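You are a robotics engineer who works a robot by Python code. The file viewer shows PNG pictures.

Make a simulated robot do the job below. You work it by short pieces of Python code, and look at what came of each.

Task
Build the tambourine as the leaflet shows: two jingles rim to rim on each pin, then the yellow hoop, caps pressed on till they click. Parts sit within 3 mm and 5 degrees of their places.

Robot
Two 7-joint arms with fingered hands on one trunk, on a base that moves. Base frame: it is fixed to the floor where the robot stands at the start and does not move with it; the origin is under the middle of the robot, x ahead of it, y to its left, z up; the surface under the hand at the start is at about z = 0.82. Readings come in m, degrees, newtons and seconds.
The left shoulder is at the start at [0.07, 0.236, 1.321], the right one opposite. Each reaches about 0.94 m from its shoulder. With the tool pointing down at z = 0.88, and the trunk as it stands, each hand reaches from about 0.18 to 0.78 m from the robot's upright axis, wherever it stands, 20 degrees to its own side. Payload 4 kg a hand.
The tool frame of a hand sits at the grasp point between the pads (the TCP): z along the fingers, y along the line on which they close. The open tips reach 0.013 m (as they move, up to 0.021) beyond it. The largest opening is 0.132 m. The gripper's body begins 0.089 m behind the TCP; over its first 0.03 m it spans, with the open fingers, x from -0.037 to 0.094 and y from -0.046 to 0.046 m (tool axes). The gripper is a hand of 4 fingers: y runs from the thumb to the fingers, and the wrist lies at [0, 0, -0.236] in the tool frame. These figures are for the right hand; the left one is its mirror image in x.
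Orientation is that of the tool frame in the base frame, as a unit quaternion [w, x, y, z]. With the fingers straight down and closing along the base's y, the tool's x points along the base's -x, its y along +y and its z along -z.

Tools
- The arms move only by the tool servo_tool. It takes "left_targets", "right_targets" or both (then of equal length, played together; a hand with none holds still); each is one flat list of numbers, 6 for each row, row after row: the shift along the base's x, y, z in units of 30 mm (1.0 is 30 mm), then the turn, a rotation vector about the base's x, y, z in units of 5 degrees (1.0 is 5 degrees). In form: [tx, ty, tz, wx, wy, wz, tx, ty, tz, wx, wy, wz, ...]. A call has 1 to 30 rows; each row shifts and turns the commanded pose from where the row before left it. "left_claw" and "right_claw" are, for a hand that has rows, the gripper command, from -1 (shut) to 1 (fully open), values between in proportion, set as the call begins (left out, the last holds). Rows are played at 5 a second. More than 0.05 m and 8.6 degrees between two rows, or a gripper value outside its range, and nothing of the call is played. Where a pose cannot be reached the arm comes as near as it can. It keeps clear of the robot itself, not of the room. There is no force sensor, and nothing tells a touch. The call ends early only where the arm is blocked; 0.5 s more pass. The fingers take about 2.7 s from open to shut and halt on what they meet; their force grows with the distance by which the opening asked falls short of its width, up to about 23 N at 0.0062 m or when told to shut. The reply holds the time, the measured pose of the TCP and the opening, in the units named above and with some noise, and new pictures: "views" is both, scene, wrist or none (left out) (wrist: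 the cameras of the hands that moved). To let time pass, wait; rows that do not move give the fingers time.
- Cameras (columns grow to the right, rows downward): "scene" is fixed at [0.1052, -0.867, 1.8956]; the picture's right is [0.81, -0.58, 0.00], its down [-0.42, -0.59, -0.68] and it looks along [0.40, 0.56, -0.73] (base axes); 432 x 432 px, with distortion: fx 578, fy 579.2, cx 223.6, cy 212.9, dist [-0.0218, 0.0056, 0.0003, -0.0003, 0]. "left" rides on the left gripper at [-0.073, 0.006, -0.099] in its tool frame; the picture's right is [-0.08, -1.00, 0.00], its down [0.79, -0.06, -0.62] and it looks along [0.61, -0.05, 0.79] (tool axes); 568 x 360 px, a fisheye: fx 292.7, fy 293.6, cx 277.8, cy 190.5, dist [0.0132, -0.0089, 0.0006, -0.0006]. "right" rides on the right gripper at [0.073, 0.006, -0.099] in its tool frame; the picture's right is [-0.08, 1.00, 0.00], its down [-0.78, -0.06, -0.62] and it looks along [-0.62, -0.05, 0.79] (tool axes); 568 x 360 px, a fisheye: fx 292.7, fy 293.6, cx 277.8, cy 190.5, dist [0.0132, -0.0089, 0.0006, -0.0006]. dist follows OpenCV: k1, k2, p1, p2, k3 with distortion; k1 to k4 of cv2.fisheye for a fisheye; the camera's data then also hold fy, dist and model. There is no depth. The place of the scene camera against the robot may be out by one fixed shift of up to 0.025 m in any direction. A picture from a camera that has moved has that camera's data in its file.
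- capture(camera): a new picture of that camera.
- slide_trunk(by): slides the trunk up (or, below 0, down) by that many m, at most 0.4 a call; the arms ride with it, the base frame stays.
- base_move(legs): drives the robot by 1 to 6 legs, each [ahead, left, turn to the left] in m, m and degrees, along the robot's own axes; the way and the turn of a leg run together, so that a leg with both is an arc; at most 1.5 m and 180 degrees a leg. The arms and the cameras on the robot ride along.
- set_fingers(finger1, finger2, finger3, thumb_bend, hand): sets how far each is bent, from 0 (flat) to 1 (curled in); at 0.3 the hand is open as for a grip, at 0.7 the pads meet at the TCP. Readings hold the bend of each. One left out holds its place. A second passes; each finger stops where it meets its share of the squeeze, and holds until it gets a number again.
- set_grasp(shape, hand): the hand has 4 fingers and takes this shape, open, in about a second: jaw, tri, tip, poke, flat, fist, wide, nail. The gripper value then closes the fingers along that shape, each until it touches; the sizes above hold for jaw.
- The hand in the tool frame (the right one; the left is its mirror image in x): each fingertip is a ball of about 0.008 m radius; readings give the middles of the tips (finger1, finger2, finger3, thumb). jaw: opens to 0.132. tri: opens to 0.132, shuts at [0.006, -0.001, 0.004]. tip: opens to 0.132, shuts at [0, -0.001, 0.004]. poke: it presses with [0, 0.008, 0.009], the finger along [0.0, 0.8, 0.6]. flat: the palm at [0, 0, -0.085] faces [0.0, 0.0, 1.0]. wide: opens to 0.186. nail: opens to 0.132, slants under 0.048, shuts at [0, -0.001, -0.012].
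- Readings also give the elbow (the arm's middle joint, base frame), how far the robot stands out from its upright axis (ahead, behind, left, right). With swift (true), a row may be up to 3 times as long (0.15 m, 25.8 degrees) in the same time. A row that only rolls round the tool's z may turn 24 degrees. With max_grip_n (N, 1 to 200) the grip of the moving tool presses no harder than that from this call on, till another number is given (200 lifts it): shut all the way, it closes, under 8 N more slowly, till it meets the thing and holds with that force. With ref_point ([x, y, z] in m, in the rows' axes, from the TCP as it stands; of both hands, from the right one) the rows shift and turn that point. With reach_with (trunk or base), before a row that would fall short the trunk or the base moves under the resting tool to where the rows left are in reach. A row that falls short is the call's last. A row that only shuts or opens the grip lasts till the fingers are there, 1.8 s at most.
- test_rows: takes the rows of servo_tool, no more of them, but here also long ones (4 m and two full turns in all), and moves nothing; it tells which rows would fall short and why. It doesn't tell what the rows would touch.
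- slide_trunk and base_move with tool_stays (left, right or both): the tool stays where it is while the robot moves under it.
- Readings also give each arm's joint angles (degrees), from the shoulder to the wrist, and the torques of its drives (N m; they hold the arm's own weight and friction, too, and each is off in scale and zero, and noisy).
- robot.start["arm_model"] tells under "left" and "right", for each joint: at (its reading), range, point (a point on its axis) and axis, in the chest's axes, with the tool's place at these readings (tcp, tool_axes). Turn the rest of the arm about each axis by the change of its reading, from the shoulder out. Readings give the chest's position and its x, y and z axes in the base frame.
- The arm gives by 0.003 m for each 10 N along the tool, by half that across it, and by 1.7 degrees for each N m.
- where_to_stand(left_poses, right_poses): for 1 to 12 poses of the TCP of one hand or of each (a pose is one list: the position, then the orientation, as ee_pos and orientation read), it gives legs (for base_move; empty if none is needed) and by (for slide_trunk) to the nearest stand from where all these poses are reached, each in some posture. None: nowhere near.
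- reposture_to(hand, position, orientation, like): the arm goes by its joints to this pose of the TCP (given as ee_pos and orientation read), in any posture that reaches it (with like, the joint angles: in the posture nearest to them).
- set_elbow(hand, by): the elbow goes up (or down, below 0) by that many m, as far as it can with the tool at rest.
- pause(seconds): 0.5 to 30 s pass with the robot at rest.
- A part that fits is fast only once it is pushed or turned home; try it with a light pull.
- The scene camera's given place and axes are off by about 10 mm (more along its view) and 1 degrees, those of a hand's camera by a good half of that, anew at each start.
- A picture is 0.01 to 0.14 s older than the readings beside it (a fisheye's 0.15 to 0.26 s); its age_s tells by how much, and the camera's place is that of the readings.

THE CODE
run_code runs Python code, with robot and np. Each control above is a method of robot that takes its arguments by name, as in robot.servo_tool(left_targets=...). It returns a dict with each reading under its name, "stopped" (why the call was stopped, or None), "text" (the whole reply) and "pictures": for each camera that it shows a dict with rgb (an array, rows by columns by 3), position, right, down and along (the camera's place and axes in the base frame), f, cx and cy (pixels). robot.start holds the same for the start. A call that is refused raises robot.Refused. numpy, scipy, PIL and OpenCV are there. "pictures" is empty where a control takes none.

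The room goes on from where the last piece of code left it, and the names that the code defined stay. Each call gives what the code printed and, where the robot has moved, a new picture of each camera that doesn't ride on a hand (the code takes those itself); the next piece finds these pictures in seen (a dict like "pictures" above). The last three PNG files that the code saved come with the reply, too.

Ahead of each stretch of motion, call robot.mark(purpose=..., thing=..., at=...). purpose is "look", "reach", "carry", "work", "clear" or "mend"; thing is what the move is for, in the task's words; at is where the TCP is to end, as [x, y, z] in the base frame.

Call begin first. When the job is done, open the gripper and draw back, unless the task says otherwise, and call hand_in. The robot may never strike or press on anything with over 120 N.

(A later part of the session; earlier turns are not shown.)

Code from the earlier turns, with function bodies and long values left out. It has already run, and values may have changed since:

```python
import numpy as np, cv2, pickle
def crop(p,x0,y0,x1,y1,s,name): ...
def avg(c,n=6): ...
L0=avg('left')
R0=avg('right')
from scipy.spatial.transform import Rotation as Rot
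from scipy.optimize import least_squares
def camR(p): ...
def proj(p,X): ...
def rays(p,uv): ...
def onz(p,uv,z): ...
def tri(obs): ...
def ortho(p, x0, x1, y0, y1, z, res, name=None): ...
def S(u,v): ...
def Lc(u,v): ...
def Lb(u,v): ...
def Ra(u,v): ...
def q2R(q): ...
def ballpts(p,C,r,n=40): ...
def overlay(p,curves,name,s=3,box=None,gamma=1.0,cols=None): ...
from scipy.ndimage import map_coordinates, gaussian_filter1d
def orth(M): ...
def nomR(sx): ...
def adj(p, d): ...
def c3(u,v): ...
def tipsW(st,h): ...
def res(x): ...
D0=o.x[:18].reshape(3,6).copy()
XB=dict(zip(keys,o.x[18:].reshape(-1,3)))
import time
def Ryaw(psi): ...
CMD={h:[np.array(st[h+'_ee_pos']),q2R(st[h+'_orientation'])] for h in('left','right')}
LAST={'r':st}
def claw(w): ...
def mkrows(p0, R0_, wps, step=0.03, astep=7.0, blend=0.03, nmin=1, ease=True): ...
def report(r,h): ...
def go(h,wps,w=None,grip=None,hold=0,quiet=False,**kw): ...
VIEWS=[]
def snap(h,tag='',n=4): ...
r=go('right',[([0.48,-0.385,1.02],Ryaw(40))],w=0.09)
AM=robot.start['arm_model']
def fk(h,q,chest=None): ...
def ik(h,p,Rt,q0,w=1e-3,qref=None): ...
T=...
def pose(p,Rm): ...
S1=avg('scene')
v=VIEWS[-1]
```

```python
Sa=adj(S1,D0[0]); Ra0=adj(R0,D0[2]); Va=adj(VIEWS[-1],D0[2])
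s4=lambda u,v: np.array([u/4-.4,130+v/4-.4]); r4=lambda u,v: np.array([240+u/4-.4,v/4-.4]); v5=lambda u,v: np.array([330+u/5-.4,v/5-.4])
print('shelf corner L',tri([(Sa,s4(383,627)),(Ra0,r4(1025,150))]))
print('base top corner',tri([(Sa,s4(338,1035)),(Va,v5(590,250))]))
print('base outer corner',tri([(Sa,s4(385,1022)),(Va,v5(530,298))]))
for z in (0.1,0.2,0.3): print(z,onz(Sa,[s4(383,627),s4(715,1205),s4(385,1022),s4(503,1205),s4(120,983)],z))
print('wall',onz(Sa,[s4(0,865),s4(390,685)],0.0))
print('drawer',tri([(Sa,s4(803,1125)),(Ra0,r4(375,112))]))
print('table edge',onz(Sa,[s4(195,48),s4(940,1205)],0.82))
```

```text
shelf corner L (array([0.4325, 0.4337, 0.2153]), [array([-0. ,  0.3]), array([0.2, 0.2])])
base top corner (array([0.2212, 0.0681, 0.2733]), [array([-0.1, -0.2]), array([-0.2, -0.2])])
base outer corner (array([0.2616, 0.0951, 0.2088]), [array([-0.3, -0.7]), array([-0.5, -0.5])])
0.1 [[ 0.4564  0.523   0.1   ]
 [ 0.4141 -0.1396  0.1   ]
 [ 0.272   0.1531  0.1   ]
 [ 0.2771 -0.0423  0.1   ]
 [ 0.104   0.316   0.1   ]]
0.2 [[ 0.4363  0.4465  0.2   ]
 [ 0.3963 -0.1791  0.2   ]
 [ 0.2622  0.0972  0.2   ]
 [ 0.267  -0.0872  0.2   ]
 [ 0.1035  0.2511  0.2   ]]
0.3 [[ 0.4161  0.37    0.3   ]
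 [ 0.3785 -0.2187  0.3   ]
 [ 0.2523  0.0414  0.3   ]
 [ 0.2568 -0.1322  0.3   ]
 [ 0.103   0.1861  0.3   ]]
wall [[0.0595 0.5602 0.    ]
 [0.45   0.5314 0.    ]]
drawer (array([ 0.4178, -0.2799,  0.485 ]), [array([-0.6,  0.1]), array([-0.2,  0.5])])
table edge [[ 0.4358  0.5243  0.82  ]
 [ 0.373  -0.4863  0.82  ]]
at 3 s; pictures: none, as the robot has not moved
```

```python
for dz in(0.0,0.08):
    print(dz)
    for p,psi in T:
        q,e=ik('right',np.array(p)+[-0.07,0.06,dz],Ryaw(psi),np.array([90,40,-110,80,-65,0,-50],float)); print(p,psi,np.round(q),round(e,3),fk('right',q)[2][3]-[-0.07,0.06,dz])
v25=lambda u,v: np.array([u/2.5-.3,v/2.5-.3])
print('leaflet low corner',tri([(Sa,np.array([268.3,199.7])),(Va,v25(812,775))]))
print(onz(Sa,[[189,118],[268.3,199.7]],0.825))
```

```text
0.0
[0.549, -0.37, 0.85] 87 [  84.   53. -111.  100.  -65.   -8.  -40.] 0.0 [ 0.3716 -0.5524  1.2846]
[0.7, -0.445, 0.84] 87 [  81.   34. -111.   50.  -65.   11.  -68.] 0.0 [ 0.438  -0.4663  1.2636]
[0.7, -0.445, 0.91] 87 [  93.   38. -118.   60.  -68.   15.  -62.] 0.0 [ 0.4326 -0.4838  1.318 ]
[0.47, -0.43, 0.85] 87 [  76.   70. -103.  112.  -67.  -14.  -47.] 0.0 [ 0.2838 -0.6087  1.2769]
[0.727, -0.166, 0.85] 87 [  83.    2. -117.   40.  -66.   16.  -44.] 0.0 [ 0.4839 -0.2809  1.263 ]
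[0.727, -0.166, 0.92] 87 [  93.    6. -121.   53.  -66.   21.  -37.] 0.0 [ 0.4888 -0.3023  1.3234]
[0.68, -0.078, 0.85] 147 [  84.   -2. -116.   51.  -66.   11.  -90.] 0.0 [ 0.483  -0.2543  1.2705]
[0.583, -0.073, 0.86] 27 [  89.    7. -116.   83.  -64.    2.   50.] 0.0 [ 0.4879 -0.3082  1.2984]
[0.583, -0.073, 0.93] 27 [ 100.    7. -118.   90.  -63.   10.   56.] 0.0 [ 0.4856 -0.3117  1.3643]
[0.44, -0.279, 0.85] 0 [  84.   48. -116.  122.  -66.  -19.   71.] 0.0 [ 0.3913 -0.5323  1.2788]
[0.44, -0.279, 0.92] 0 [  99.   48. -121.  130.  -68.  -10.   79.] 0.0 [ 0.3922 -0.5337  1.344 ]
[0.45, -0.146, 0.92] 87 [ 101.   21. -120.  123.  -63.   -5.   11.] 0.0 [ 0.471  -0.3942  1.3656]
[0.47, 0.02, 0.85] 87 [  87.   -5. -116.   91.  -65.   -4.   10.] 0.0 [ 0.4819 -0.2339  1.2857]
[0.46, 0.2, 0.85] 87 [ 62. -23. -86.  57. -80. -30. -12.] 2.747 [ 0.4119 -0.1295  1.1762]
0.08
[0.549, -0.37, 0.85] 87 [ 100.   54. -119.  108.  -69.   -0.  -35.] 0.0 [ 0.3657 -0.5585  1.2664]
[0.7, -0.445, 0.84] 87 [  94.   38. -119.   61.  -68.   15.  -62.] 0.0 [ 0.4317 -0.4852  1.2456]
[0.7, -0.445, 0.91] 87 [ 105.   38. -126.   66.  -70.   21.  -59.] 0.0 [ 0.4242 -0.4881  1.2968]
[0.47, -0.43, 0.85] 87 [  97.   72. -114.  120.  -74.   -6.  -41.] 0.0 [ 0.2745 -0.6157  1.2446]
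[0.727, -0.166, 0.85] 87 [  95.    6. -122.   54.  -66.   22.  -36.] 0.0 [ 0.4885 -0.3038  1.2518]
[0.727, -0.166, 0.92] 87 [ 104.    7. -126.   60.  -67.   29.  -32.] 0.0 [ 0.482  -0.3082  1.3077]
[0.68, -0.078, 0.85] 147 [  96.    0. -120.   63.  -65.   19.  -82.] 0.0 [ 0.4873 -0.2686  1.2614]
[0.583, -0.073, 0.86] 27 [ 101.    8. -119.   91.  -63.   11.   56.] 0.0 [ 0.4843 -0.3121  1.2934]
[0.583, -0.073, 0.93] 27 [ 112.    8. -119.   95.  -62.   19.   59.] 0.0 [ 0.4694 -0.3142  1.3533]
[0.44, -0.279, 0.85] 0 [ 101.   48. -121.  131.  -68.   -9.   80.] 0.0 [ 0.3911 -0.5338  1.2731]
[0.44, -0.279, 0.92] 0 [ 116.   48. -123.  137.  -69.    2.   84.] 0.0 [ 0.374  -0.5352  1.3334]
[0.45, -0.146, 0.92] 87 [ 114.   22. -118.  128.  -62.    6.   15.] 0.0 [ 0.4498 -0.3997  1.3607]
[0.47, 0.02, 0.85] 87 [ 100.   -5. -115.  100.  -63.    6.   17.] 0.0 [ 0.4802 -0.2343  1.2889]
[0.46, 0.2, 0.85] 87 [ 77. -23. -90.  66. -83. -13.   1.] 2.652 [ 0.4398 -0.1294  1.1713]
leaflet low corner (array([ 0.8018, -0.0476,  0.8313]), [array([0.1, 0. ]), array([0.2, 0. ])])
[[ 0.8282  0.3725  0.825 ]
 [ 0.8058 -0.0425  0.825 ]]
at 3 s; pictures: none, as the robot has not moved
```

```python
def campose(p):
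    sx=1 if p['hand']=='right' else -1
    Rt=camR(p).T@NR[p['hand']]; return p['position']-Rt@np.array([0.073*sx,0.006,-0.099]),Rt
# nominal camera axes in the tool frame, from the views so far
NR={'right':orth(np.mean([camR(v)@v['cmd'][1] for v in VIEWS if v['tag']=='in1'],0)),'left':orth(camR(L0)@L0['cmd'][1])}
robot.mark(purpose='reach',thing='lower jingle 1',at=[0.545,-0.436,0.853])
r=robot.base_move(legs=[[0.07,-0.06,0]]); LAST['r']=r
print(r['text'])
for h in('right','left'):
    v=snap(h,'afterbase'); CMD[h]=list(campose(v)); v['cmd']=tuple(CMD[h]); print(h,CMD[h])
crop(VIEWS[-2],0,0,568,360,2.5,'a.png');crop(VIEWS[-1],0,0,568,360,2.5,'b.png')
```

```text
t: 4.4
left_ee_pos: [0.6634, -0.0185, 1.0611]
left_orientation: [-0.002, 0.0, 1.0, 0.002]
left_finger_gap: 0.1319
left_shape: jaw
left_bend: [0.3, 0.3, 0.3, 0.3]
left_fingertips: [[-0.0236, 0.0742, 0.0055], [0.0, 0.0748, 0.0045], [0.0231, 0.0737, 0.0055], [-0.0007, -0.0758, 0.0036]]
left_joint angles: [111.0, 8.5, -115.3, 77.5, -72.9, 24.9, -111.9]
left_joint torques: [23.09, 1.44, 7.56, -5.87, -0.46, -0.02, -0.23]
left_elbow: [0.469, 0.1999, 1.4335]
right_ee_pos: [0.5466, -0.4465, 1.0199]
right_orientation: [-0.002, -0.341, 0.94, 0.002]
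right_finger_gap: 0.0897
right_shape: jaw
right_bend: [0.43, 0.43, 0.43, 0.43]
right_fingertips: [[0.0229, 0.0518, 0.0056], [0.0, 0.0529, 0.0059], [-0.0231, 0.053, 0.0065], [0.0006, -0.0546, 0.0039]]
right_joint angles: [-39.6, 133.4, 18.4, 112.2, -50.8, 19.0, 11.4]
right_joint torques: [14.27, 8.18, 6.79, -3.27, -0.19, -0.13, 0.15]
right_elbow: [0.319, -0.5415, 1.4881]
trunk travel left (down, up): [-0.8, 0.14]
robot x, y, heading: [0.0697, -0.0602, 0.0]
stands out: [0.695, 0.288, 0.334, 0.569]
chest position: [0.075, -0.0643, 1.3212]
chest axes: [[1.0, -0.0013, -0.0049], [0.0013, 1.0, 0.0026], [0.0049, -0.0026, 1.0]]
right [array([ 0.5489, -0.4463,  1.0202]), array([[-0.7665, -0.6423, -0.0017],
       [-0.6423,  0.7665,  0.005 ],
       [-0.002 ,  0.0049, -1.    ]])]
left [array([ 0.6639, -0.017 ,  1.0613]), array([[-1.    ,  0.002 , -0.0022],
       [ 0.0019,  1.    ,  0.0014],
       [ 0.0022,  0.0014, -1.    ]])]
at 4 s; pictures: scene, a.png, b.png
```

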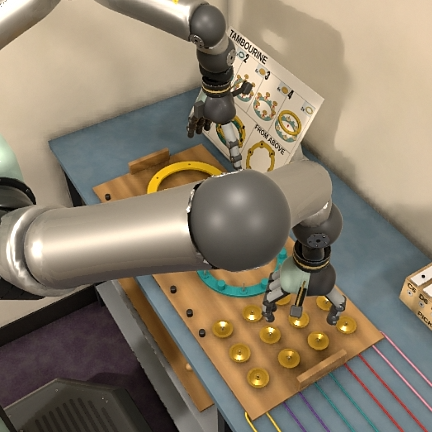

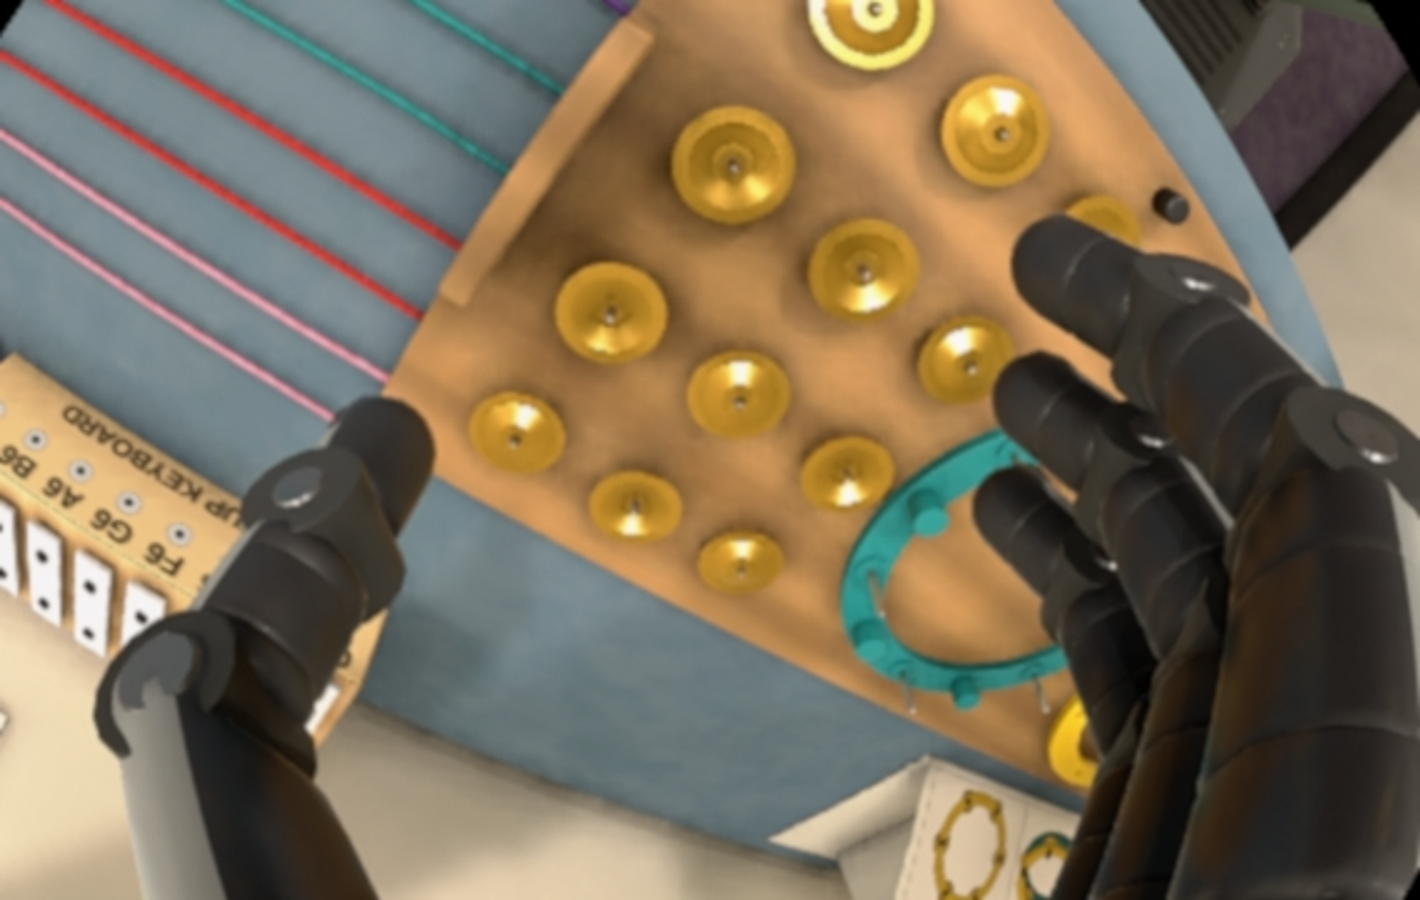

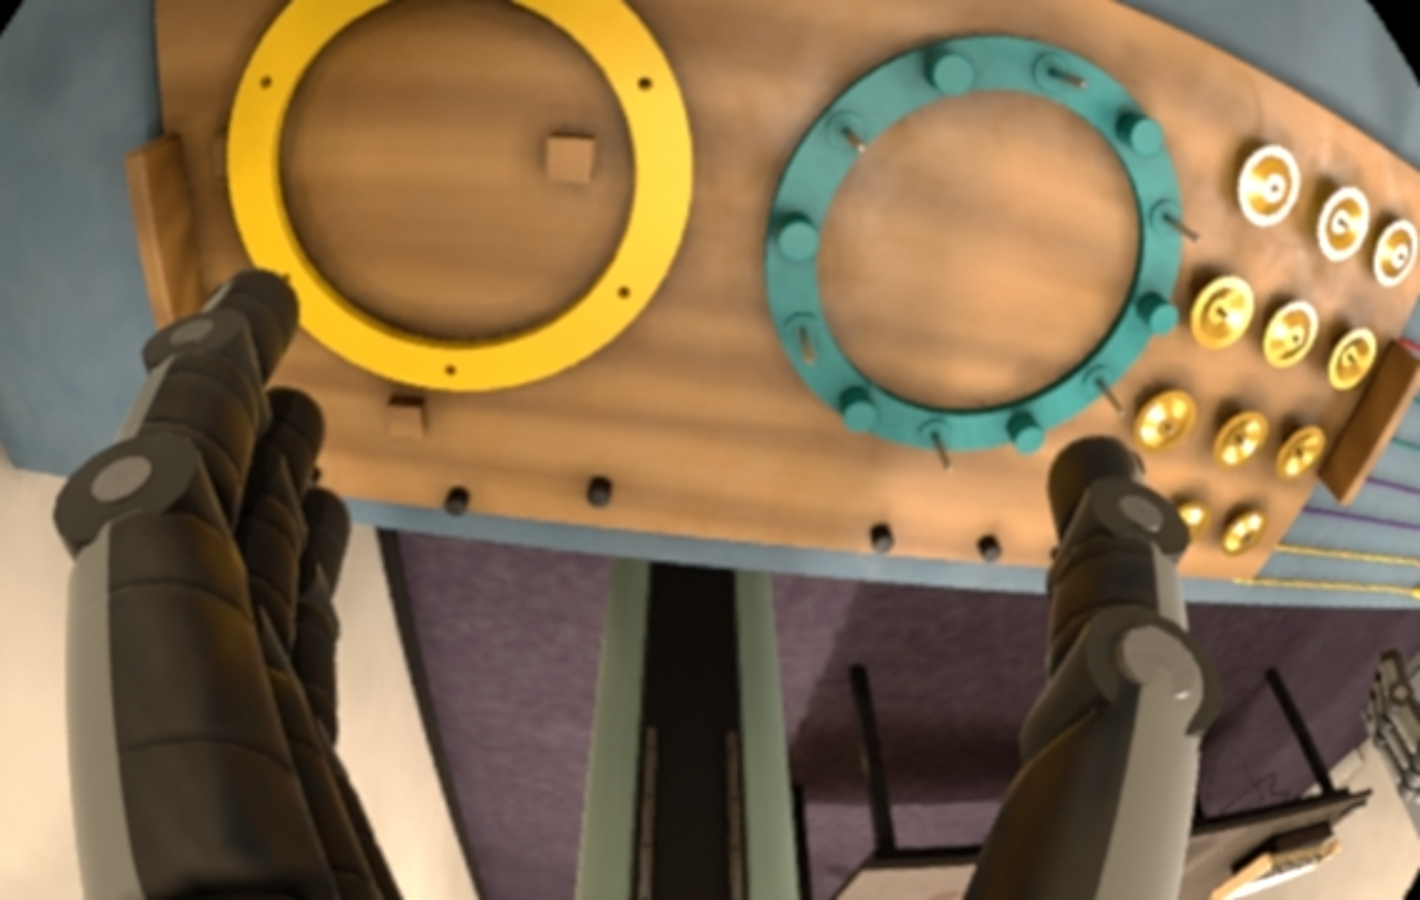

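```python
tp=np.array([0.545,-0.436,0.99])
q,e=ik('right',tp,Ryaw(87),np.array([90,40,-110,80,-65,0,-50],float)); print(q,e)
ps=pose(tp,Ryaw(87))
r=robot.reposture_to(hand='right',position=ps[:3],orientation=ps[3:],like=[float(x) for x in q]); LAST['r']=r
print(r['text']); CMD['right']=[tp,Ryaw(87)]
v=snap('right','in2'); print(campose(v))
crop(v,0,0,568,360,2.5,'a.png')
```

```text
[ 113.0529   61.5683 -123.844   108.5912  -73.9763    5.8896  -42.4145] 3.794227717785383e-05
t: 10.8
left_ee_pos: [0.6613, -0.0168, 1.0608]
left_orientation: [-0.001, 0.0, 1.0, 0.001]
left_finger_gap: 0.1319
left_shape: jaw
left_bend: [0.3, 0.3, 0.3, 0.3]
left_fingertips: [[-0.0236, 0.0742, 0.0055], [0.0, 0.0748, 0.0045], [0.0231, 0.0737, 0.0055], [-0.0007, -0.0758, 0.0036]]
left_joint angles: [111.5, 8.2, -115.9, 77.4, -72.4, 25.5, -111.7]
left_joint torques: [22.5, 1.34, 7.05, -5.44, -0.32, -0.09, -0.13]
left_elbow: [0.4646, 0.1952, 1.4351]
right_ee_pos: [0.5457, -0.4362, 0.9907]
right_orientation: [-0.001, -0.688, 0.726, 0.001]
right_finger_gap: 0.0897
right_shape: jaw
right_bend: [0.43, 0.43, 0.43, 0.43]
right_fingertips: [[0.0229, 0.0518, 0.0056], [0.0, 0.0529, 0.0059], [-0.0231, 0.053, 0.0065], [0.0006, -0.0546, 0.0039]]
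right_joint angles: [116.8, 61.0, -128.1, 109.4, -72.4, 7.1, -41.6]
right_joint torques: [13.88, -4.91, 7.87, -1.49, -0.15, -0.13, 0.08]
right_elbow: [0.3159, -0.5884, 1.3877]
trunk travel left (down, up): [-0.8, 0.14]
robot x, y, heading: [0.0694, -0.0598, 0.0]
stands out: [0.694, 0.288, 0.334, 0.611]
chest position: [0.0747, -0.0623, 1.3181]
chest axes: [[1.0, -0.0009, -0.0038], [0.0009, 1.0, 0.0014], [0.0038, -0.0014, 1.0]]
(array([ 0.5464, -0.4361,  0.9907]), array([[-0.0525, -0.9986, -0.001 ],
       [-0.9986,  0.0525,  0.0016],
       [-0.0016,  0.0011, -1.    ]]))
at 11 s; pictures: scene, a.png
```

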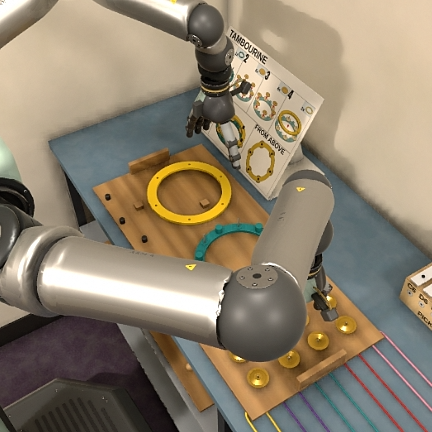

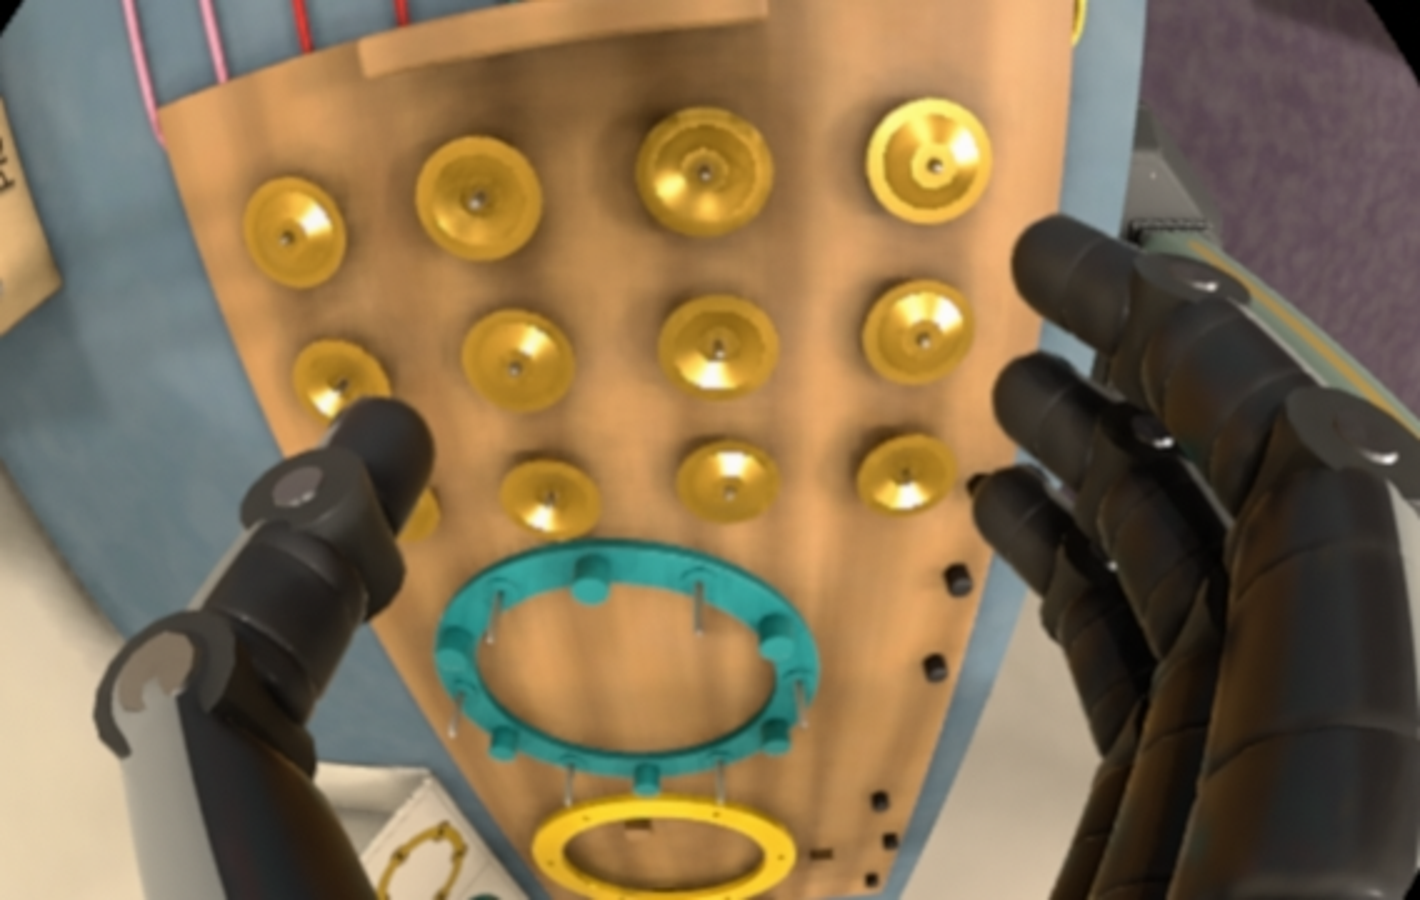

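```python
L1=snap('left','wait')
r=go('right',[([0.545,-0.436,0.895],Ryaw(87))],w=0.054)
print(r['right_fingertips'])
v=snap('right','hoverC2'); print(campose(v))
crop(v,0,0,568,360,2.5,'a.png')
```

```text
t=12.3 right pos [ 0.5451 -0.4366  0.8957] err_mm [ 0.1 -0.6  0.7] rot_err [ 0.08  0.08 -0.08] gap 0.0509 bend [0.55, 0.55, 0.55, 0.55] stopped None
[[0.0226, 0.0326, 0.0045], [0.0002, 0.033, 0.0047], [-0.0229, 0.0331, 0.0051], [0.0005, -0.0355, 0.0022]]
(array([ 0.5454, -0.4364,  0.895 ]), array([[-0.0538, -0.9986, -0.0001],
       [-0.9985,  0.0538,  0.0018],
       [-0.0018,  0.0002, -1.    ]]))
at 12 s; pictures: scene, a.png
```

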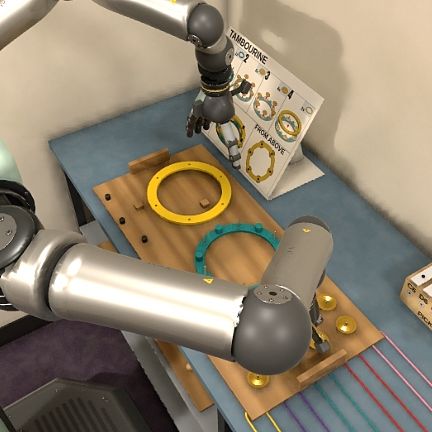

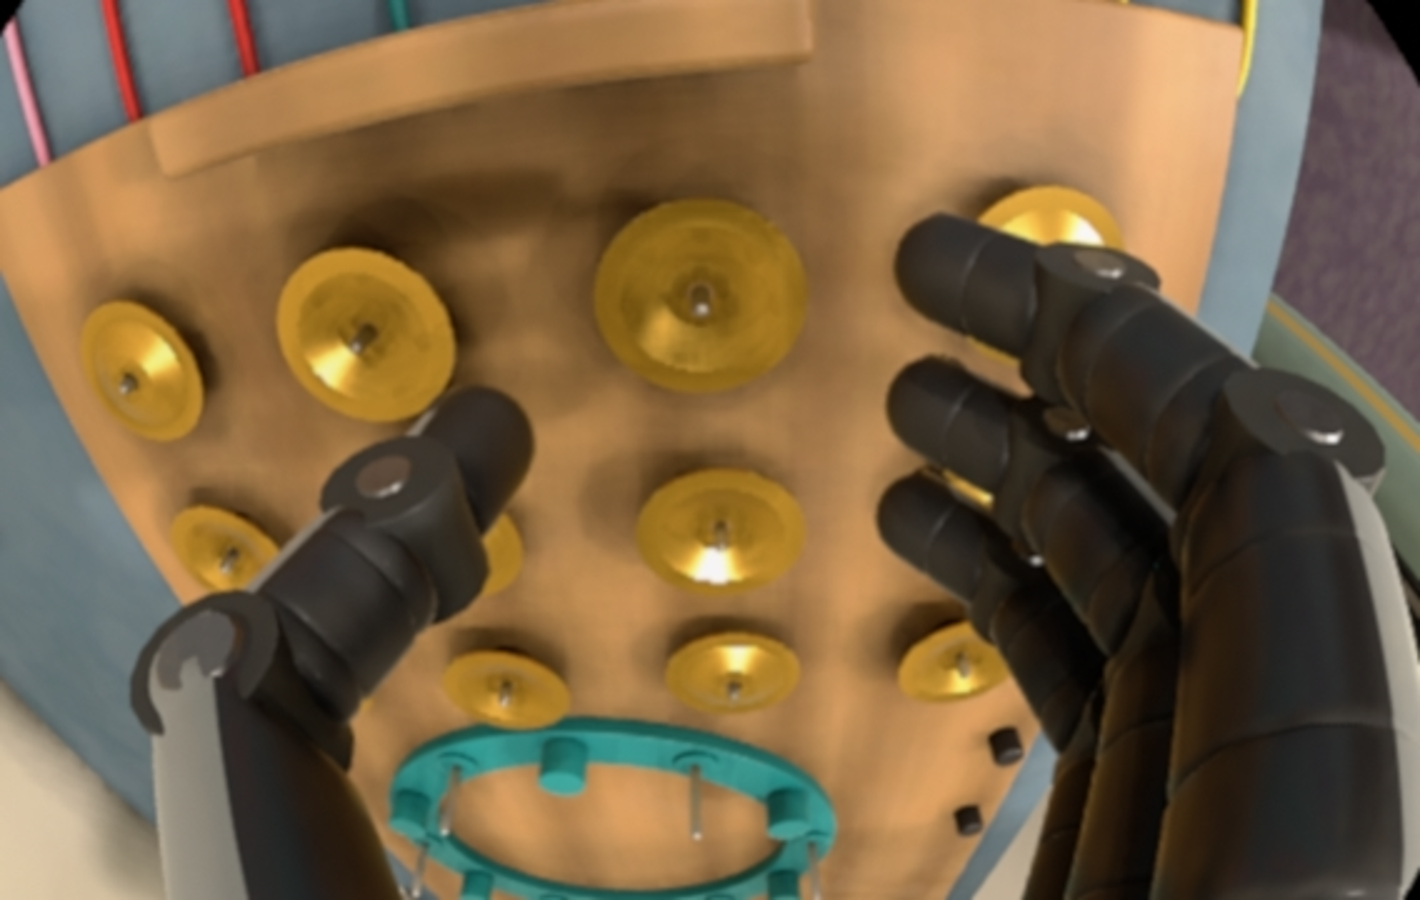

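```python
from scipy.sparse import lil_matrix
JN=['A1','A2','A3','A4','B1','B2','B3','B4','C1','C2','C3','C4']
DISH=['A1','A3','B2','B4','C2','C3']
M={}
for k in JN: M[k+'x'],M[k+'y']=XB[k][:2]
M.update(zD=0.842,zU=0.838,rj=0.021,zb=0.829,tx=0.628,ty=-0.161,tz=0.8365,tRi=0.086,tRo=0.112,tR=0.099,tyaw=np.radians(-3),pz=0.8515,pr=0.008,pinz=0.868,
         yx=0.65,yy=0.095,yz=0.838,yyaw=np.radians(-1),cr=0.0055,cz=0.841)
capxy=[[0.47,0.20],[0.455,0.11],[0.468,0.02],XB['cap4'][:2],XB['cap5'][:2],XB['cap6'][:2]]
La=adj(L0,D0[1])
for i,uv in enumerate([Lb(408,762),Lb(759,810),Lb(1090,783)]): capxy[i]=onz(La,uv,0.835)[0,:2]
for i,c in enumerate(capxy): M[f'c{i+1}x'],M[f'c{i+1}y']=c
hy=onz(La,[Lb(420,260),Lb(789,481),Lb(1197,311)],0.838); print(hy, hy[0]+hy[2]-hy[1])
M['yx'],M['yy']=(hy[0]+hy[2]-hy[1])[:2]; M['yyaw']=np.arctan2(*(np.array([M['yy'],M['yx']])-hy[1,1::-1]))
for h,i in(('right',2),('left',1),('scene',0)):
    for k in range(6): M[f'{h}{k}']=D0[i][k]
    M[h+'f']=0;M[h+'cx']=0;M[h+'cy']=0
def cam(v,M=None,i=None):
    M=globals()['M'] if M is None else M
    h=v.get('hand','scene'); d=np.array([M[f'{h}{k}'] for k in range(6)])
    if i is not None and f'v{i}_0' in M: d=d+np.array([M[f'v{i}_{k}'] for k in range(6)])
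    q=adj(v,d); q['f']=v['f']*(1+M[h+'f']); q['fy']=v['fy']*(1+M[h+'f']); q['cx']=v['cx']+M[h+'cx']*1000; q['cy']=v['cy']+M[h+'cy']*1000
    return q
def circ(x,y,z,r,ph): return np.c_[x+r*np.cos(ph),y+r*np.sin(ph),np.zeros(len(ph))+z]
def pinxy(M,i,off=0):
    a=M['tyaw']+np.radians(60*i+off); return np.array([M['tx']+M['tR']*np.cos(a),M['ty']+M['tR']*np.sin(a)])
def curve(M,name,ph,top):
    # top: per point, whether the upper edge is the outline
    if name in JN: return circ(M[name+'x'],M[name+'y'],M['zD'] if name in DISH else M['zU'],M['rj'],ph)
    if name=='tO': return circ(M['tx'],M['ty'],np.where(top,M['tz'],M['zb']),M['tRo'],ph)
    if name=='tI': return circ(M['tx'],M['ty'],np.where(top,M['tz'],M['zb']),M['tRi'],ph)
    if name=='yO': return circ(M['yx'],M['yy'],M['yz'],M['tRo'],ph)
    if name=='yI': return circ(M['yx'],M['yy'],M['yz'],M['tRi'],ph)
    if name[:4]=='post': x,y=pinxy(M,int(name[4]),30); return circ(x,y,M['pz'],M['pr'],ph)
    if name[:3]=='cap': return circ(M['c'+name[3]+'x'],M['c'+name[3]+'y'],np.where(top,M['cz'],M['zb']),M['cr'],ph)
def feats(v):
    if 'F' in v: return v['F']
    a=v['rgb'].astype(np.float32); R_,G,B=a[...,0],a[...,1],a[...,2]
    wood=(R_>110)&(G/np.maximum(R_,1)>0.62)&(G/np.maximum(R_,1)<0.76)&(B/np.maximum(R_,1)>0.3)&(B/np.maximum(R_,1)<0.55)
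    k=np.median(B[wood]/G[wood])
    dark=(a.max(2)<105)&((a.max(2)-a.min(2))<32)
    dark=cv2.morphologyEx(dark.astype(np.uint8),cv2.MORPH_OPEN,np.ones((15,15),np.uint8))
    v['F']=dict(yel=k*G-B,teal=G*1.4-R_,dark=-R_,lum=G,mask=cv2.dilate(dark,np.ones((9,9),np.uint8))); return v['F']
def edgefind(img,uv,nrm,win,sig=0.7):
    # nrm points from the high side (inside) to the low side
    t=np.arange(-win-2.5,win+2.51,0.25); tg=np.c_[-nrm[:,1],nrm[:,0]]; pr=0
    for s in(-0.7,0,0.7):
        P_=uv[:,None,:]+t[None,:,None]*nrm[:,None,:]+s*tg[:,None,:]
        pr=pr+map_coordinates(img,[P_[...,1],P_[...,0]],order=3,mode='nearest')/3
    g=-gaussian_filter1d(pr,sig*4,axis=1,order=1,mode='nearest')*4
    gi=g.copy(); gi[:,np.abs(t)>win]=-1e9; j=gi.argmax(1); n=np.arange(len(j))
    a,b,c=g[n,j-1],g[n,j],g[n,j+1]; den=a-2*b+c
    ok=(b>=a)&(b>=c)&(den<0); dd=np.where(ok,0.5*(a-c)/np.where(den<0,den,-1),0)
    return t[j]+dd*0.25,np.where(ok,b,0)
def measure(v,i,names,win,M):
    c=cam(v,M,i); Fv=feats(v); out=[]; H,W=v['rgb'].shape[:2]
    for name in names:
        n=90 if name[0] in 'ty' else 12 if name[0] in 'pc' else 32
        ph=np.arange(n)*2*np.pi/n
        X=curve(M,name,ph,np.ones(n,bool)); N=np.c_[np.cos(ph),np.sin(ph),np.zeros(n)]*(-1 if name[-1]=='I' else 1)
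        dv=c['position']-X; face=(N*dv).sum(1)/np.linalg.norm(dv,axis=1); top=face<0
        X=curve(M,name,ph,top); uv=proj(c,X); tg=proj(c,curve(M,name,ph+1e-3,top))-uv
        nr=np.c_[tg[:,1],-tg[:,0]]; nr/=np.linalg.norm(nr,axis=1)[:,None]
        nr*=np.sign((nr*(proj(c,X+N*1e-4)-uv)).sum(1))[:,None]
        ok=(uv[:,0]>8)&(uv[:,0]<W-8)&(uv[:,1]>6)&(uv[:,1]<H-6)&(np.linalg.norm(dv,axis=1)<(0.46 if 'hand' in v else 3))
        if 'hand' in v: ok&=np.hypot(uv[:,0]-v['cx'],uv[:,1]-v['cy'])<290
        if name[0]=='y' or name[0]=='p': ok&=top
        if name[0]=='t':
            for k in range(6):
                x,y=pinxy(M,k,30)
                for z in (M['pz'],(M['pz']+M['tz'])/2):
                    pc=proj(c,[x,y,z])[0]; rp=1.2*M['pr']/np.linalg.norm(c['position']-[x,y,z])*c['f']+1.5
                    ok&=np.linalg.norm(uv-pc,axis=1)>rp
        ii=np.where(ok)[0]
        ii=ii[Fv['mask'][uv[ii,1].astype(int),uv[ii,0].astype(int)]==0]
        if len(ii)<3: continue
        f='teal' if name[0] in 'tp' else 'dark' if name[0]=='c' else 'yel'
        d,g=edgefind(Fv[f],uv[ii],nr[ii],win)
        k=g>{'teal':14,'dark':10,'yel':4.5}[f]
        if k.sum()>=3: out.append((i,name,ph[ii][k],top[ii][k],uv[ii][k]+d[k,None]*nr[ii][k],nr[ii][k],g[k]))
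    return out
def solve(views,E,free,prior,M,extra=None,sig=0.3):
    x0=np.array([M[k] for k in free])
    def f(x):
        m=dict(M); m.update(zip(free,x)); cs={i:cam(views[i],m,i) for i in {e[0] for e in E}}; r=[]
        byv={}
        for e in E: byv.setdefault(e[0],[]).append(e)
        for i,es in byv.items():
            X=np.vstack([curve(m,e[1],e[2],e[3]) for e in es]); U=np.vstack([e[4] for e in es]); N=np.vstack([e[5] for e in es])
            r.append(((proj(cs[i],X)-U)*N).sum(1)/sig)
        r=np.concatenate(r); r=np.sign(r)*np.sqrt(2.25*np.log1p(r*r/2.25))
        pr=[(m[k]-mu)/s for k,(mu,s) in prior.items()]
        ex=extra(m) if extra else []
        return np.r_[r,pr,ex]
    o=least_squares(f,x0,x_scale=1e-3,diff_step=None,max_nfev=12); m=dict(M); m.update(zip(free,o.x)); return m,o
ALL=JN+['tO','tI','yO','yI']+[f'post{i}' for i in range(6)]+[f'cap{i}' for i in range(1,7)]
def show(v,i,names,name,s=3,box=None,E=None):
    c=cam(v,M,i); ph=np.arange(60)*2*np.pi/60; cs=[]
    for n in names:
        p_=ph if n[0] in 'ty' else ph[::5] if n[0] in 'pc' else ph[::2]
        cs.append(proj(c,curve(M,n,p_,np.ones(len(p_),bool))))
    for k in range(6): cs.append(proj(c,[[*pinxy(M,k),z] for z in (M['tz'],M['pinz'])]))
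    cols=[(255,0,0)]*len(cs)
    if E:
        for e in E:
            if e[0]==i: cs.append(e[4]); cols.append((0,0,255))
    return overlay(v,cs,name,s=s,box=box,cols=cols)
print([(i,v['hand'],v['tag']) for i,v in enumerate(VIEWS)])
show(VIEWS[5],5,ALL,'a.png');show(VIEWS[7],7,ALL,'b.png');show(VIEWS[6],6,ALL,'c.png');
```

```text
[[0.6022 0.1856 0.838 ]
 [0.5491 0.1    0.838 ]
 [0.5954 0.012  0.838 ]] [0.6485 0.0976 0.838 ]
[(0, 'right', 'start'), (1, 'left', 'start'), (2, 'right', 'in1'), (3, 'right', 'afterbase'), (4, 'left', 'afterbase'), (5, 'right', 'in2'), (6, 'left', 'wait'), (7, 'right', 'hoverC2')]
at 12 s; pictures: a.png, b.png, c.png
```

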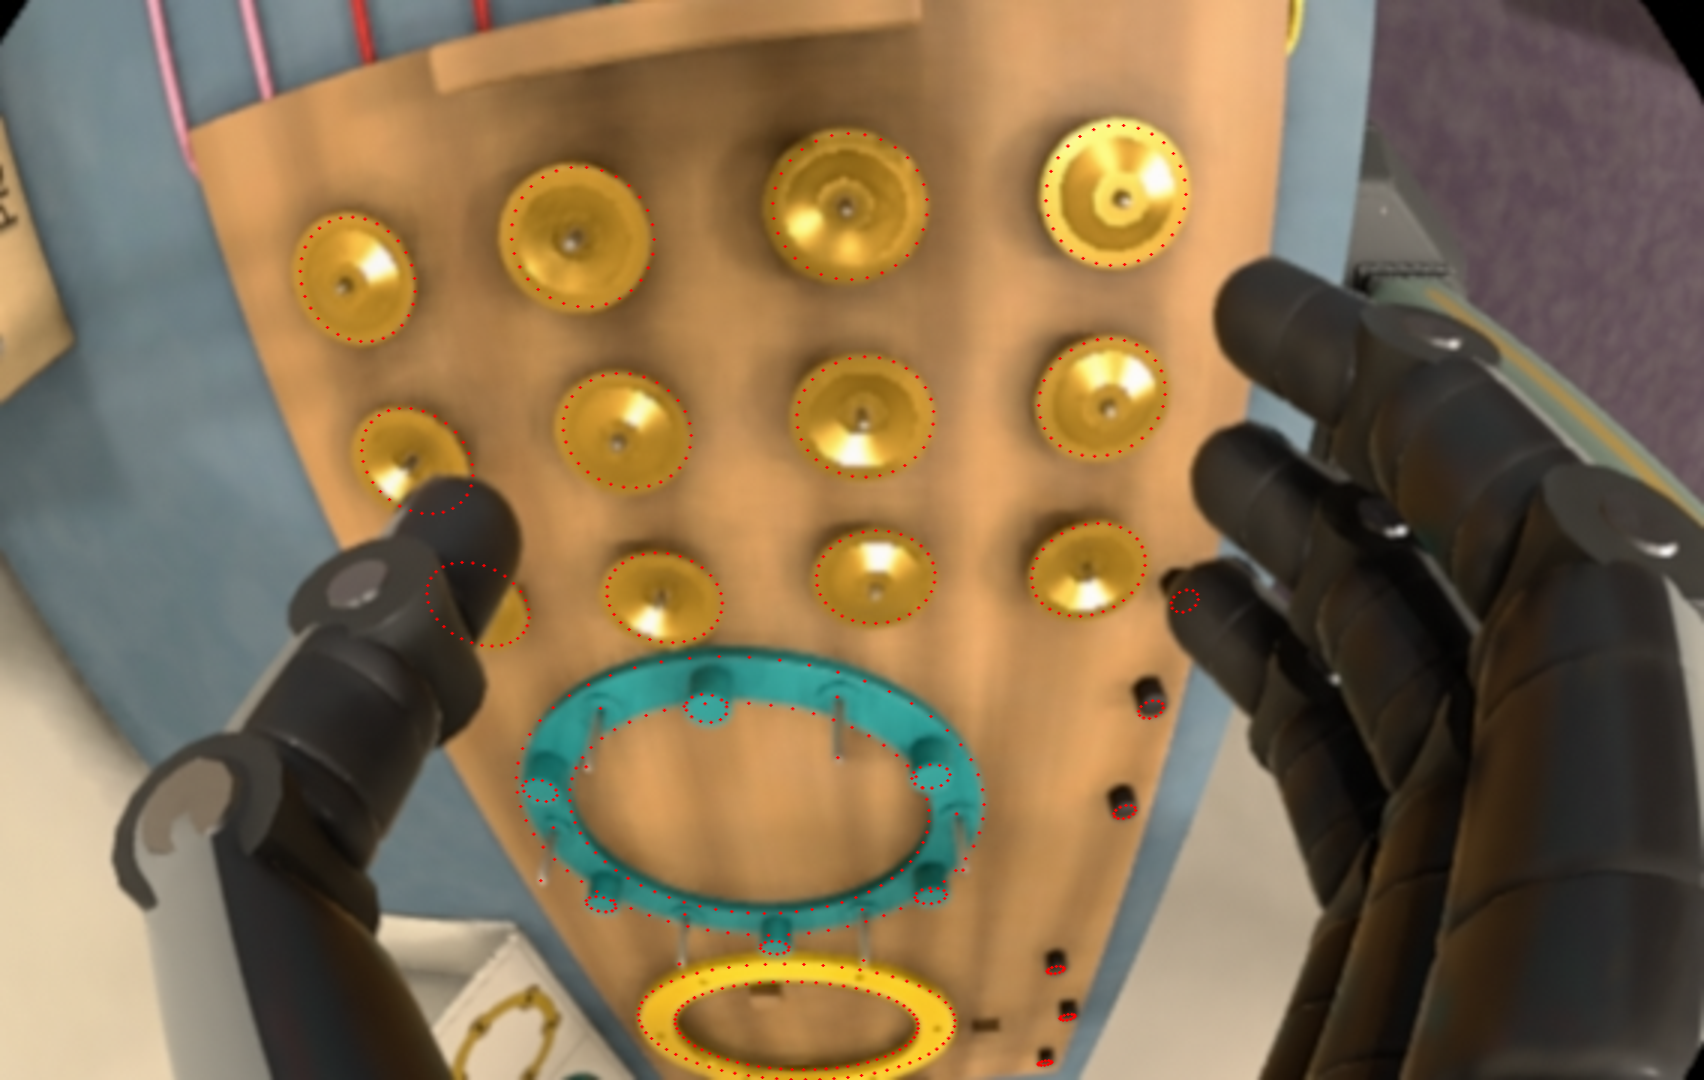

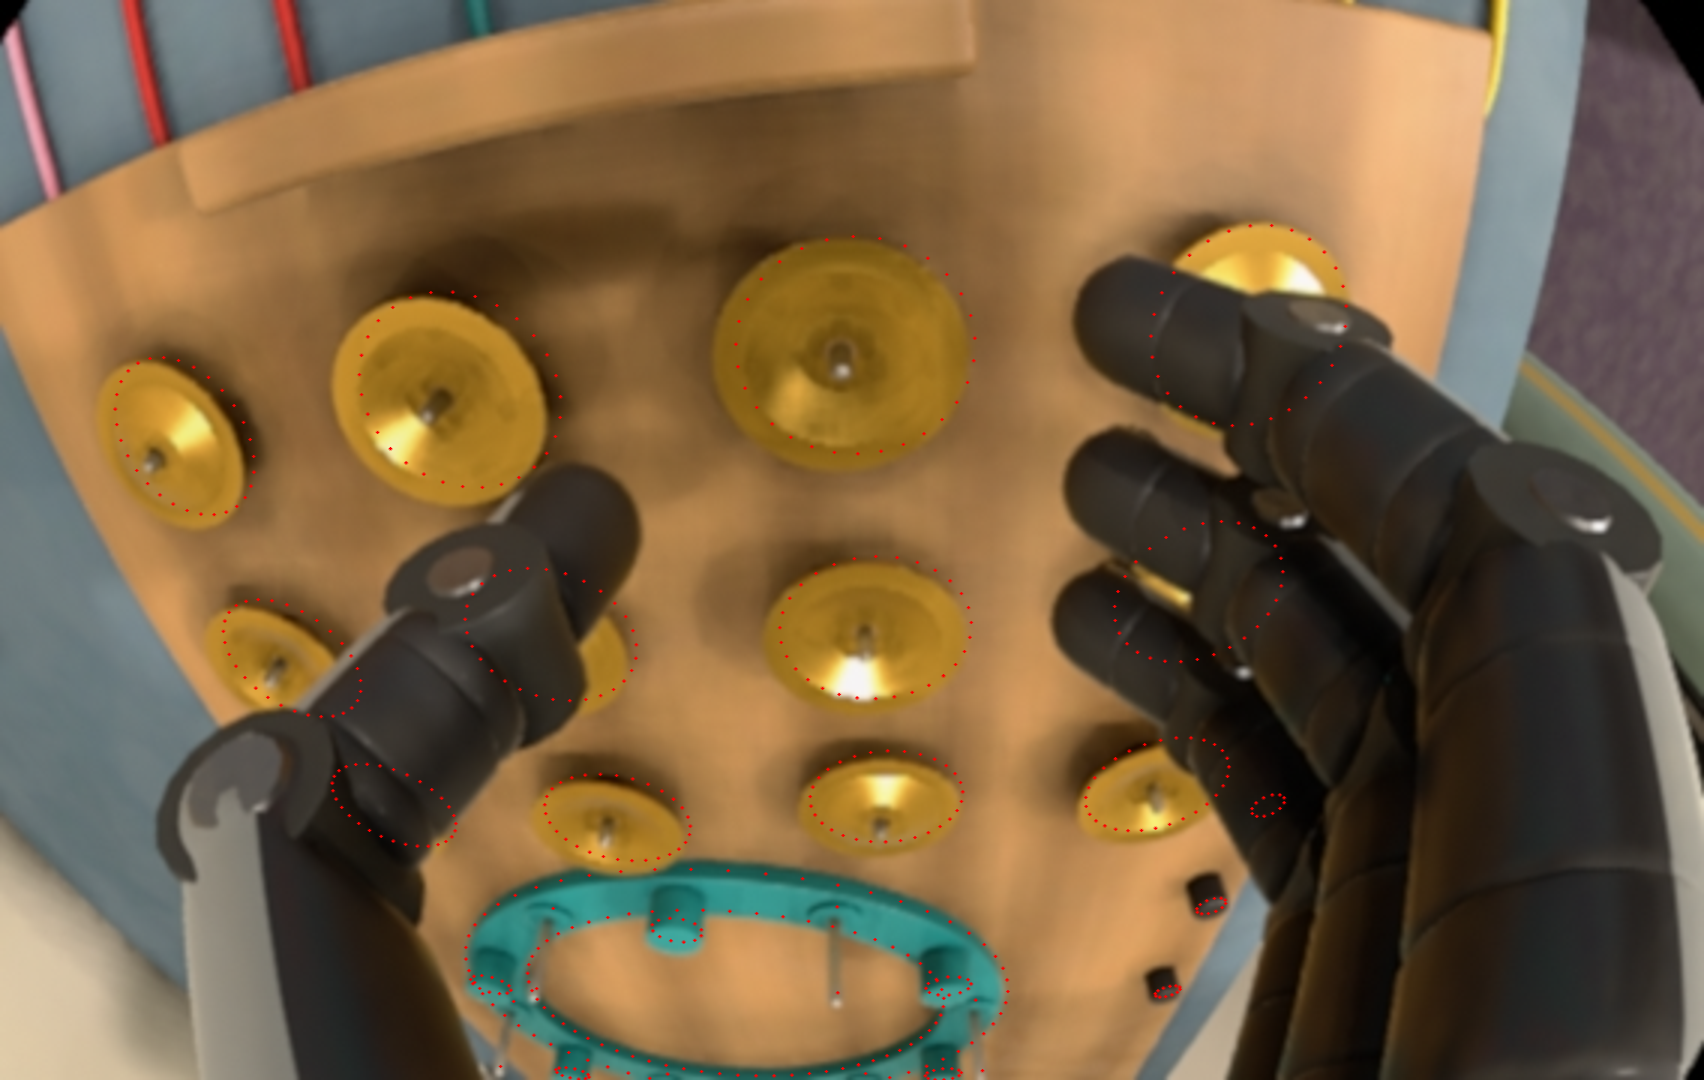

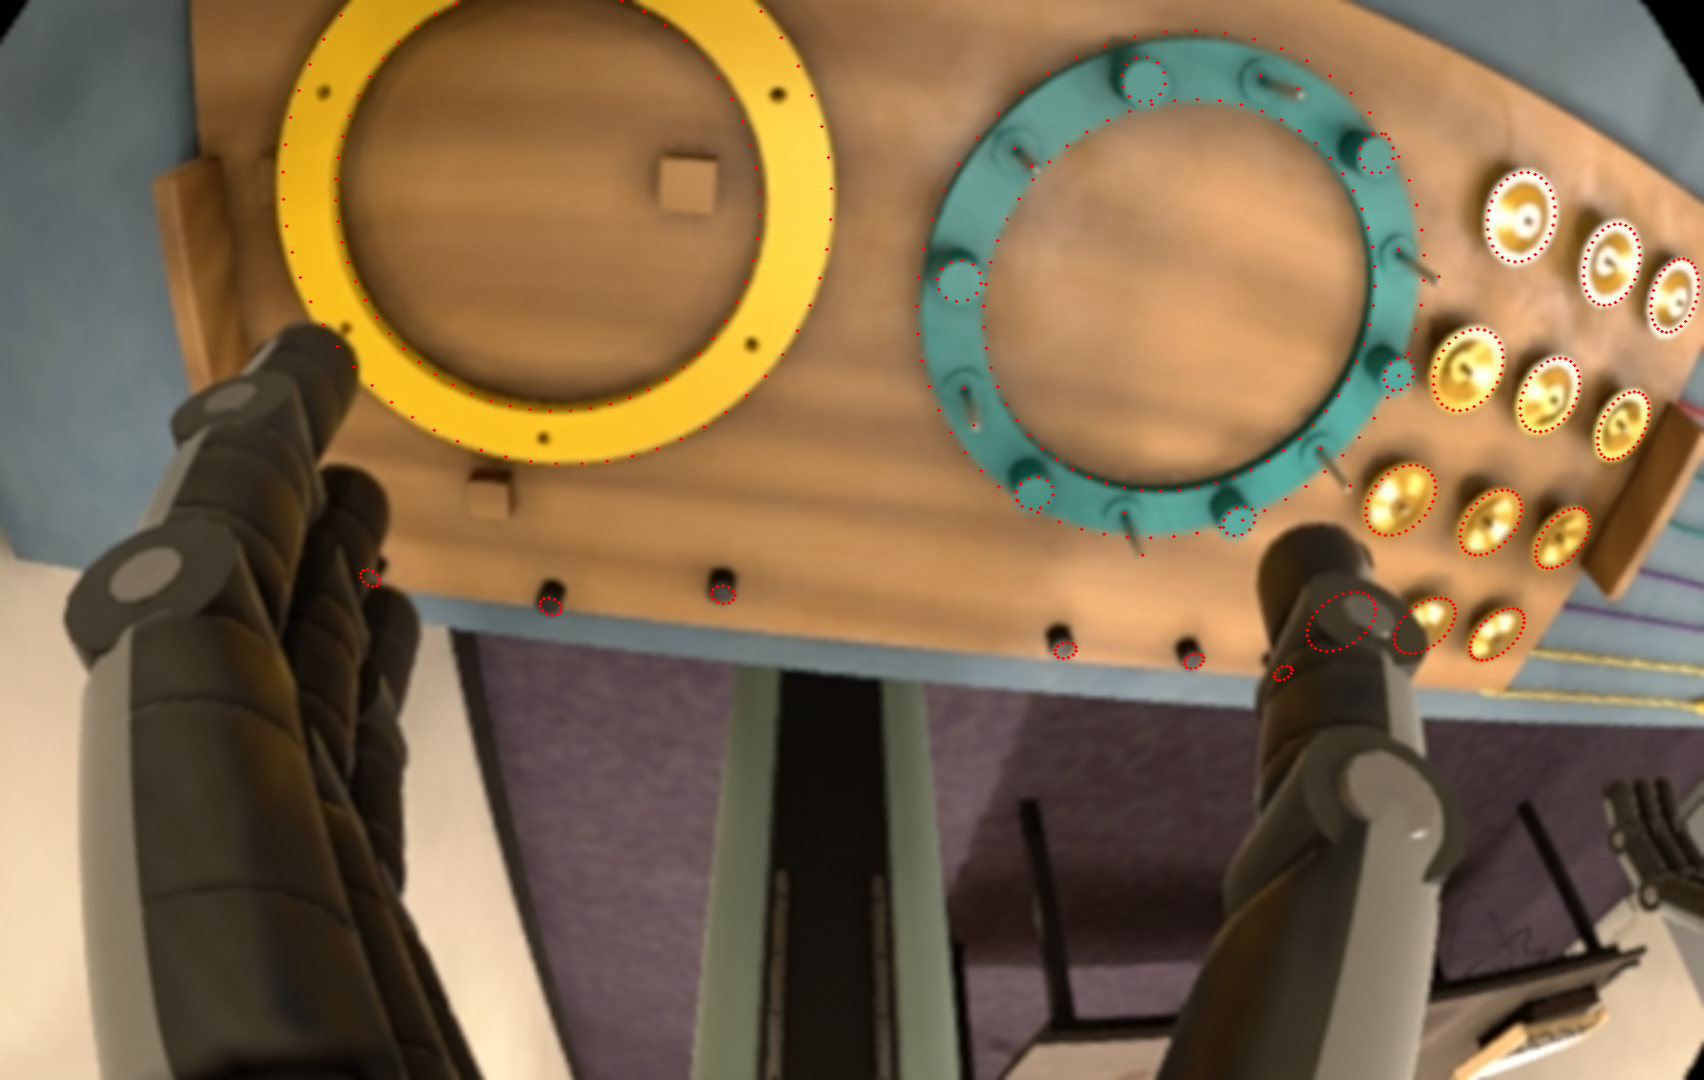

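```python
def campri(h): 
    d={f'{h}{k}':(0,0.008 if k<3 else 0.012) for k in range(6)}; return d
def viewpar(idx,M,sp=0.0003,sr=0.0008):
    pr={}
    for i in idx:
        for k in range(6): M.setdefault(f'v{i}_{k}',0.0); pr[f'v{i}_{k}']=(0,sp if k<3 else sr)
    return pr
geo=[k+a for k in JN for a in 'xy']+['zD','zU','rj','zb','tx','ty','tz','tRi','tRo','tR','tyaw','pz','pr','yx','yy','yz','cr','cz']+[f'c{i}{a}' for i in range(1,7) for a in 'xy']
t0=time.time()
idx=list(range(8))
for it,win in enumerate((6,3,1.5)):
    E=sum([measure(VIEWS[i],i,[n for n in ALL if VIEWS[i]['hand']=='right' or n not in JN],win,M) for i in idx],[])
    pr={**campri('right'),**campri('left')}; pr.update({k:(M[k],0.01) for k in geo}); pr['right2']=(0.0145,0.002)
    if it>0: pr.update(viewpar(idx,M))
    M,o=solve(VIEWS,E,list(pr),pr,M,sig=0.3 if it>0 else 1.0)
    n=sum(len(e[2]) for e in E); print(it,n,np.median(np.abs(o.fun[:n]))*0.3,time.time()-t0)
print({k:round(float(M[k]),4) for k in geo+list(campri('right'))+list(campri('left'))})
for i in idx: print(i,np.array([M[f'v{i}_{k}'] for k in range(6)])*1000)
show(VIEWS[5],5,ALL,'a.png',E=E);show(VIEWS[7],7,ALL,'b.png',E=E);show(VIEWS[6],6,ALL,'c.png',E=E);
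```

```text
0 2712 0.17099941070727429 8.198341608047485
1 2728 0.28141405655397755 20.147252082824707
2 2660 0.2553086163382665 32.39038038253784
{'A1x': 0.477, 'A1y': -0.299, 'A2x': 0.5524, 'A2y': -0.3032, 'A3x': 0.6275, 'A3y': -0.3077, 'A4x': 0.7026, 'A4y': -0.3115, 'B1x': 0.4735, 'B1y': -0.3644, 'B2x': 0.549, 'B2y': -0.3684, 'B3x': 0.6241, 'B3y': -0.3727, 'B4x': 0.6991, 'B4y': -0.3765, 'C1x': 0.4714, 'C1y': -0.4304, 'C2x': 0.5457, 'C2y': -0.4335, 'C3x': 0.6204, 'C3y': -0.4376, 'C4x': 0.6956, 'C4y': -0.442, 'zD': 0.8494, 'zU': 0.8459, 'rj': 0.0218, 'zb': 0.8386, 'tx': 0.6259, 'ty': -0.1617, 'tz': 0.8415, 'tRi': 0.086, 'tRo': 0.1094, 'tR': 0.0974, 'tyaw': -0.049, 'pz': 0.8583, 'pr': 0.0083, 'yx': 0.6483, 'yy': 0.0945, 'yz': 0.8508, 'cr': 0.0068, 'cz': 0.8475, 'c1x': 0.4666, 'c1y': 0.2021, 'c2x': 0.457, 'c2y': 0.106, 'c3x': 0.4718, 'c3y': 0.0216, 'c4x': 0.4503, 'c4y': -0.1462, 'c5x': 0.4443, 'c5y': -0.2222, 'c6x': 0.4381, 'c6y': -0.2794, 'right0': -0.0025, 'right1': 0.0061, 'right2': 0.0141, 'right3': -0.0041, 'right4': 0.0016, 'right5': 0.0061, 'left0': 0.0006, 'left1': -0.0013, 'left2': 0.0042, 'left3': -0.0073, 'left4': 0.0025, 'left5': -0.0061}
0 [ 0.1138  0.2806  0.2152 -1.0988  0.3156 -0.8901]
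1 [-0.1587 -0.0739  0.4246  0.0421  0.165   1.8445]
2 [ 0.5513 -0.0133 -0.6602  0.6033  1.3836 -1.2291]
3 [-0.5366 -1.0613  1.0088  3.0313 -2.9562  0.5661]
4 [ 0.3507 -0.5534  0.1487  0.9723 -0.9118 -0.6458]
5 [-0.6069  0.8523 -0.4128 -2.2319 -0.6357  0.8122]
6 [-0.1915  0.6257 -0.5674 -1.0465  0.7577 -1.2259]
7 [ 0.4761 -0.0517 -0.1599 -0.3213  1.899   0.7678]
at 12 s; pictures: a.png, b.png, c.png
```

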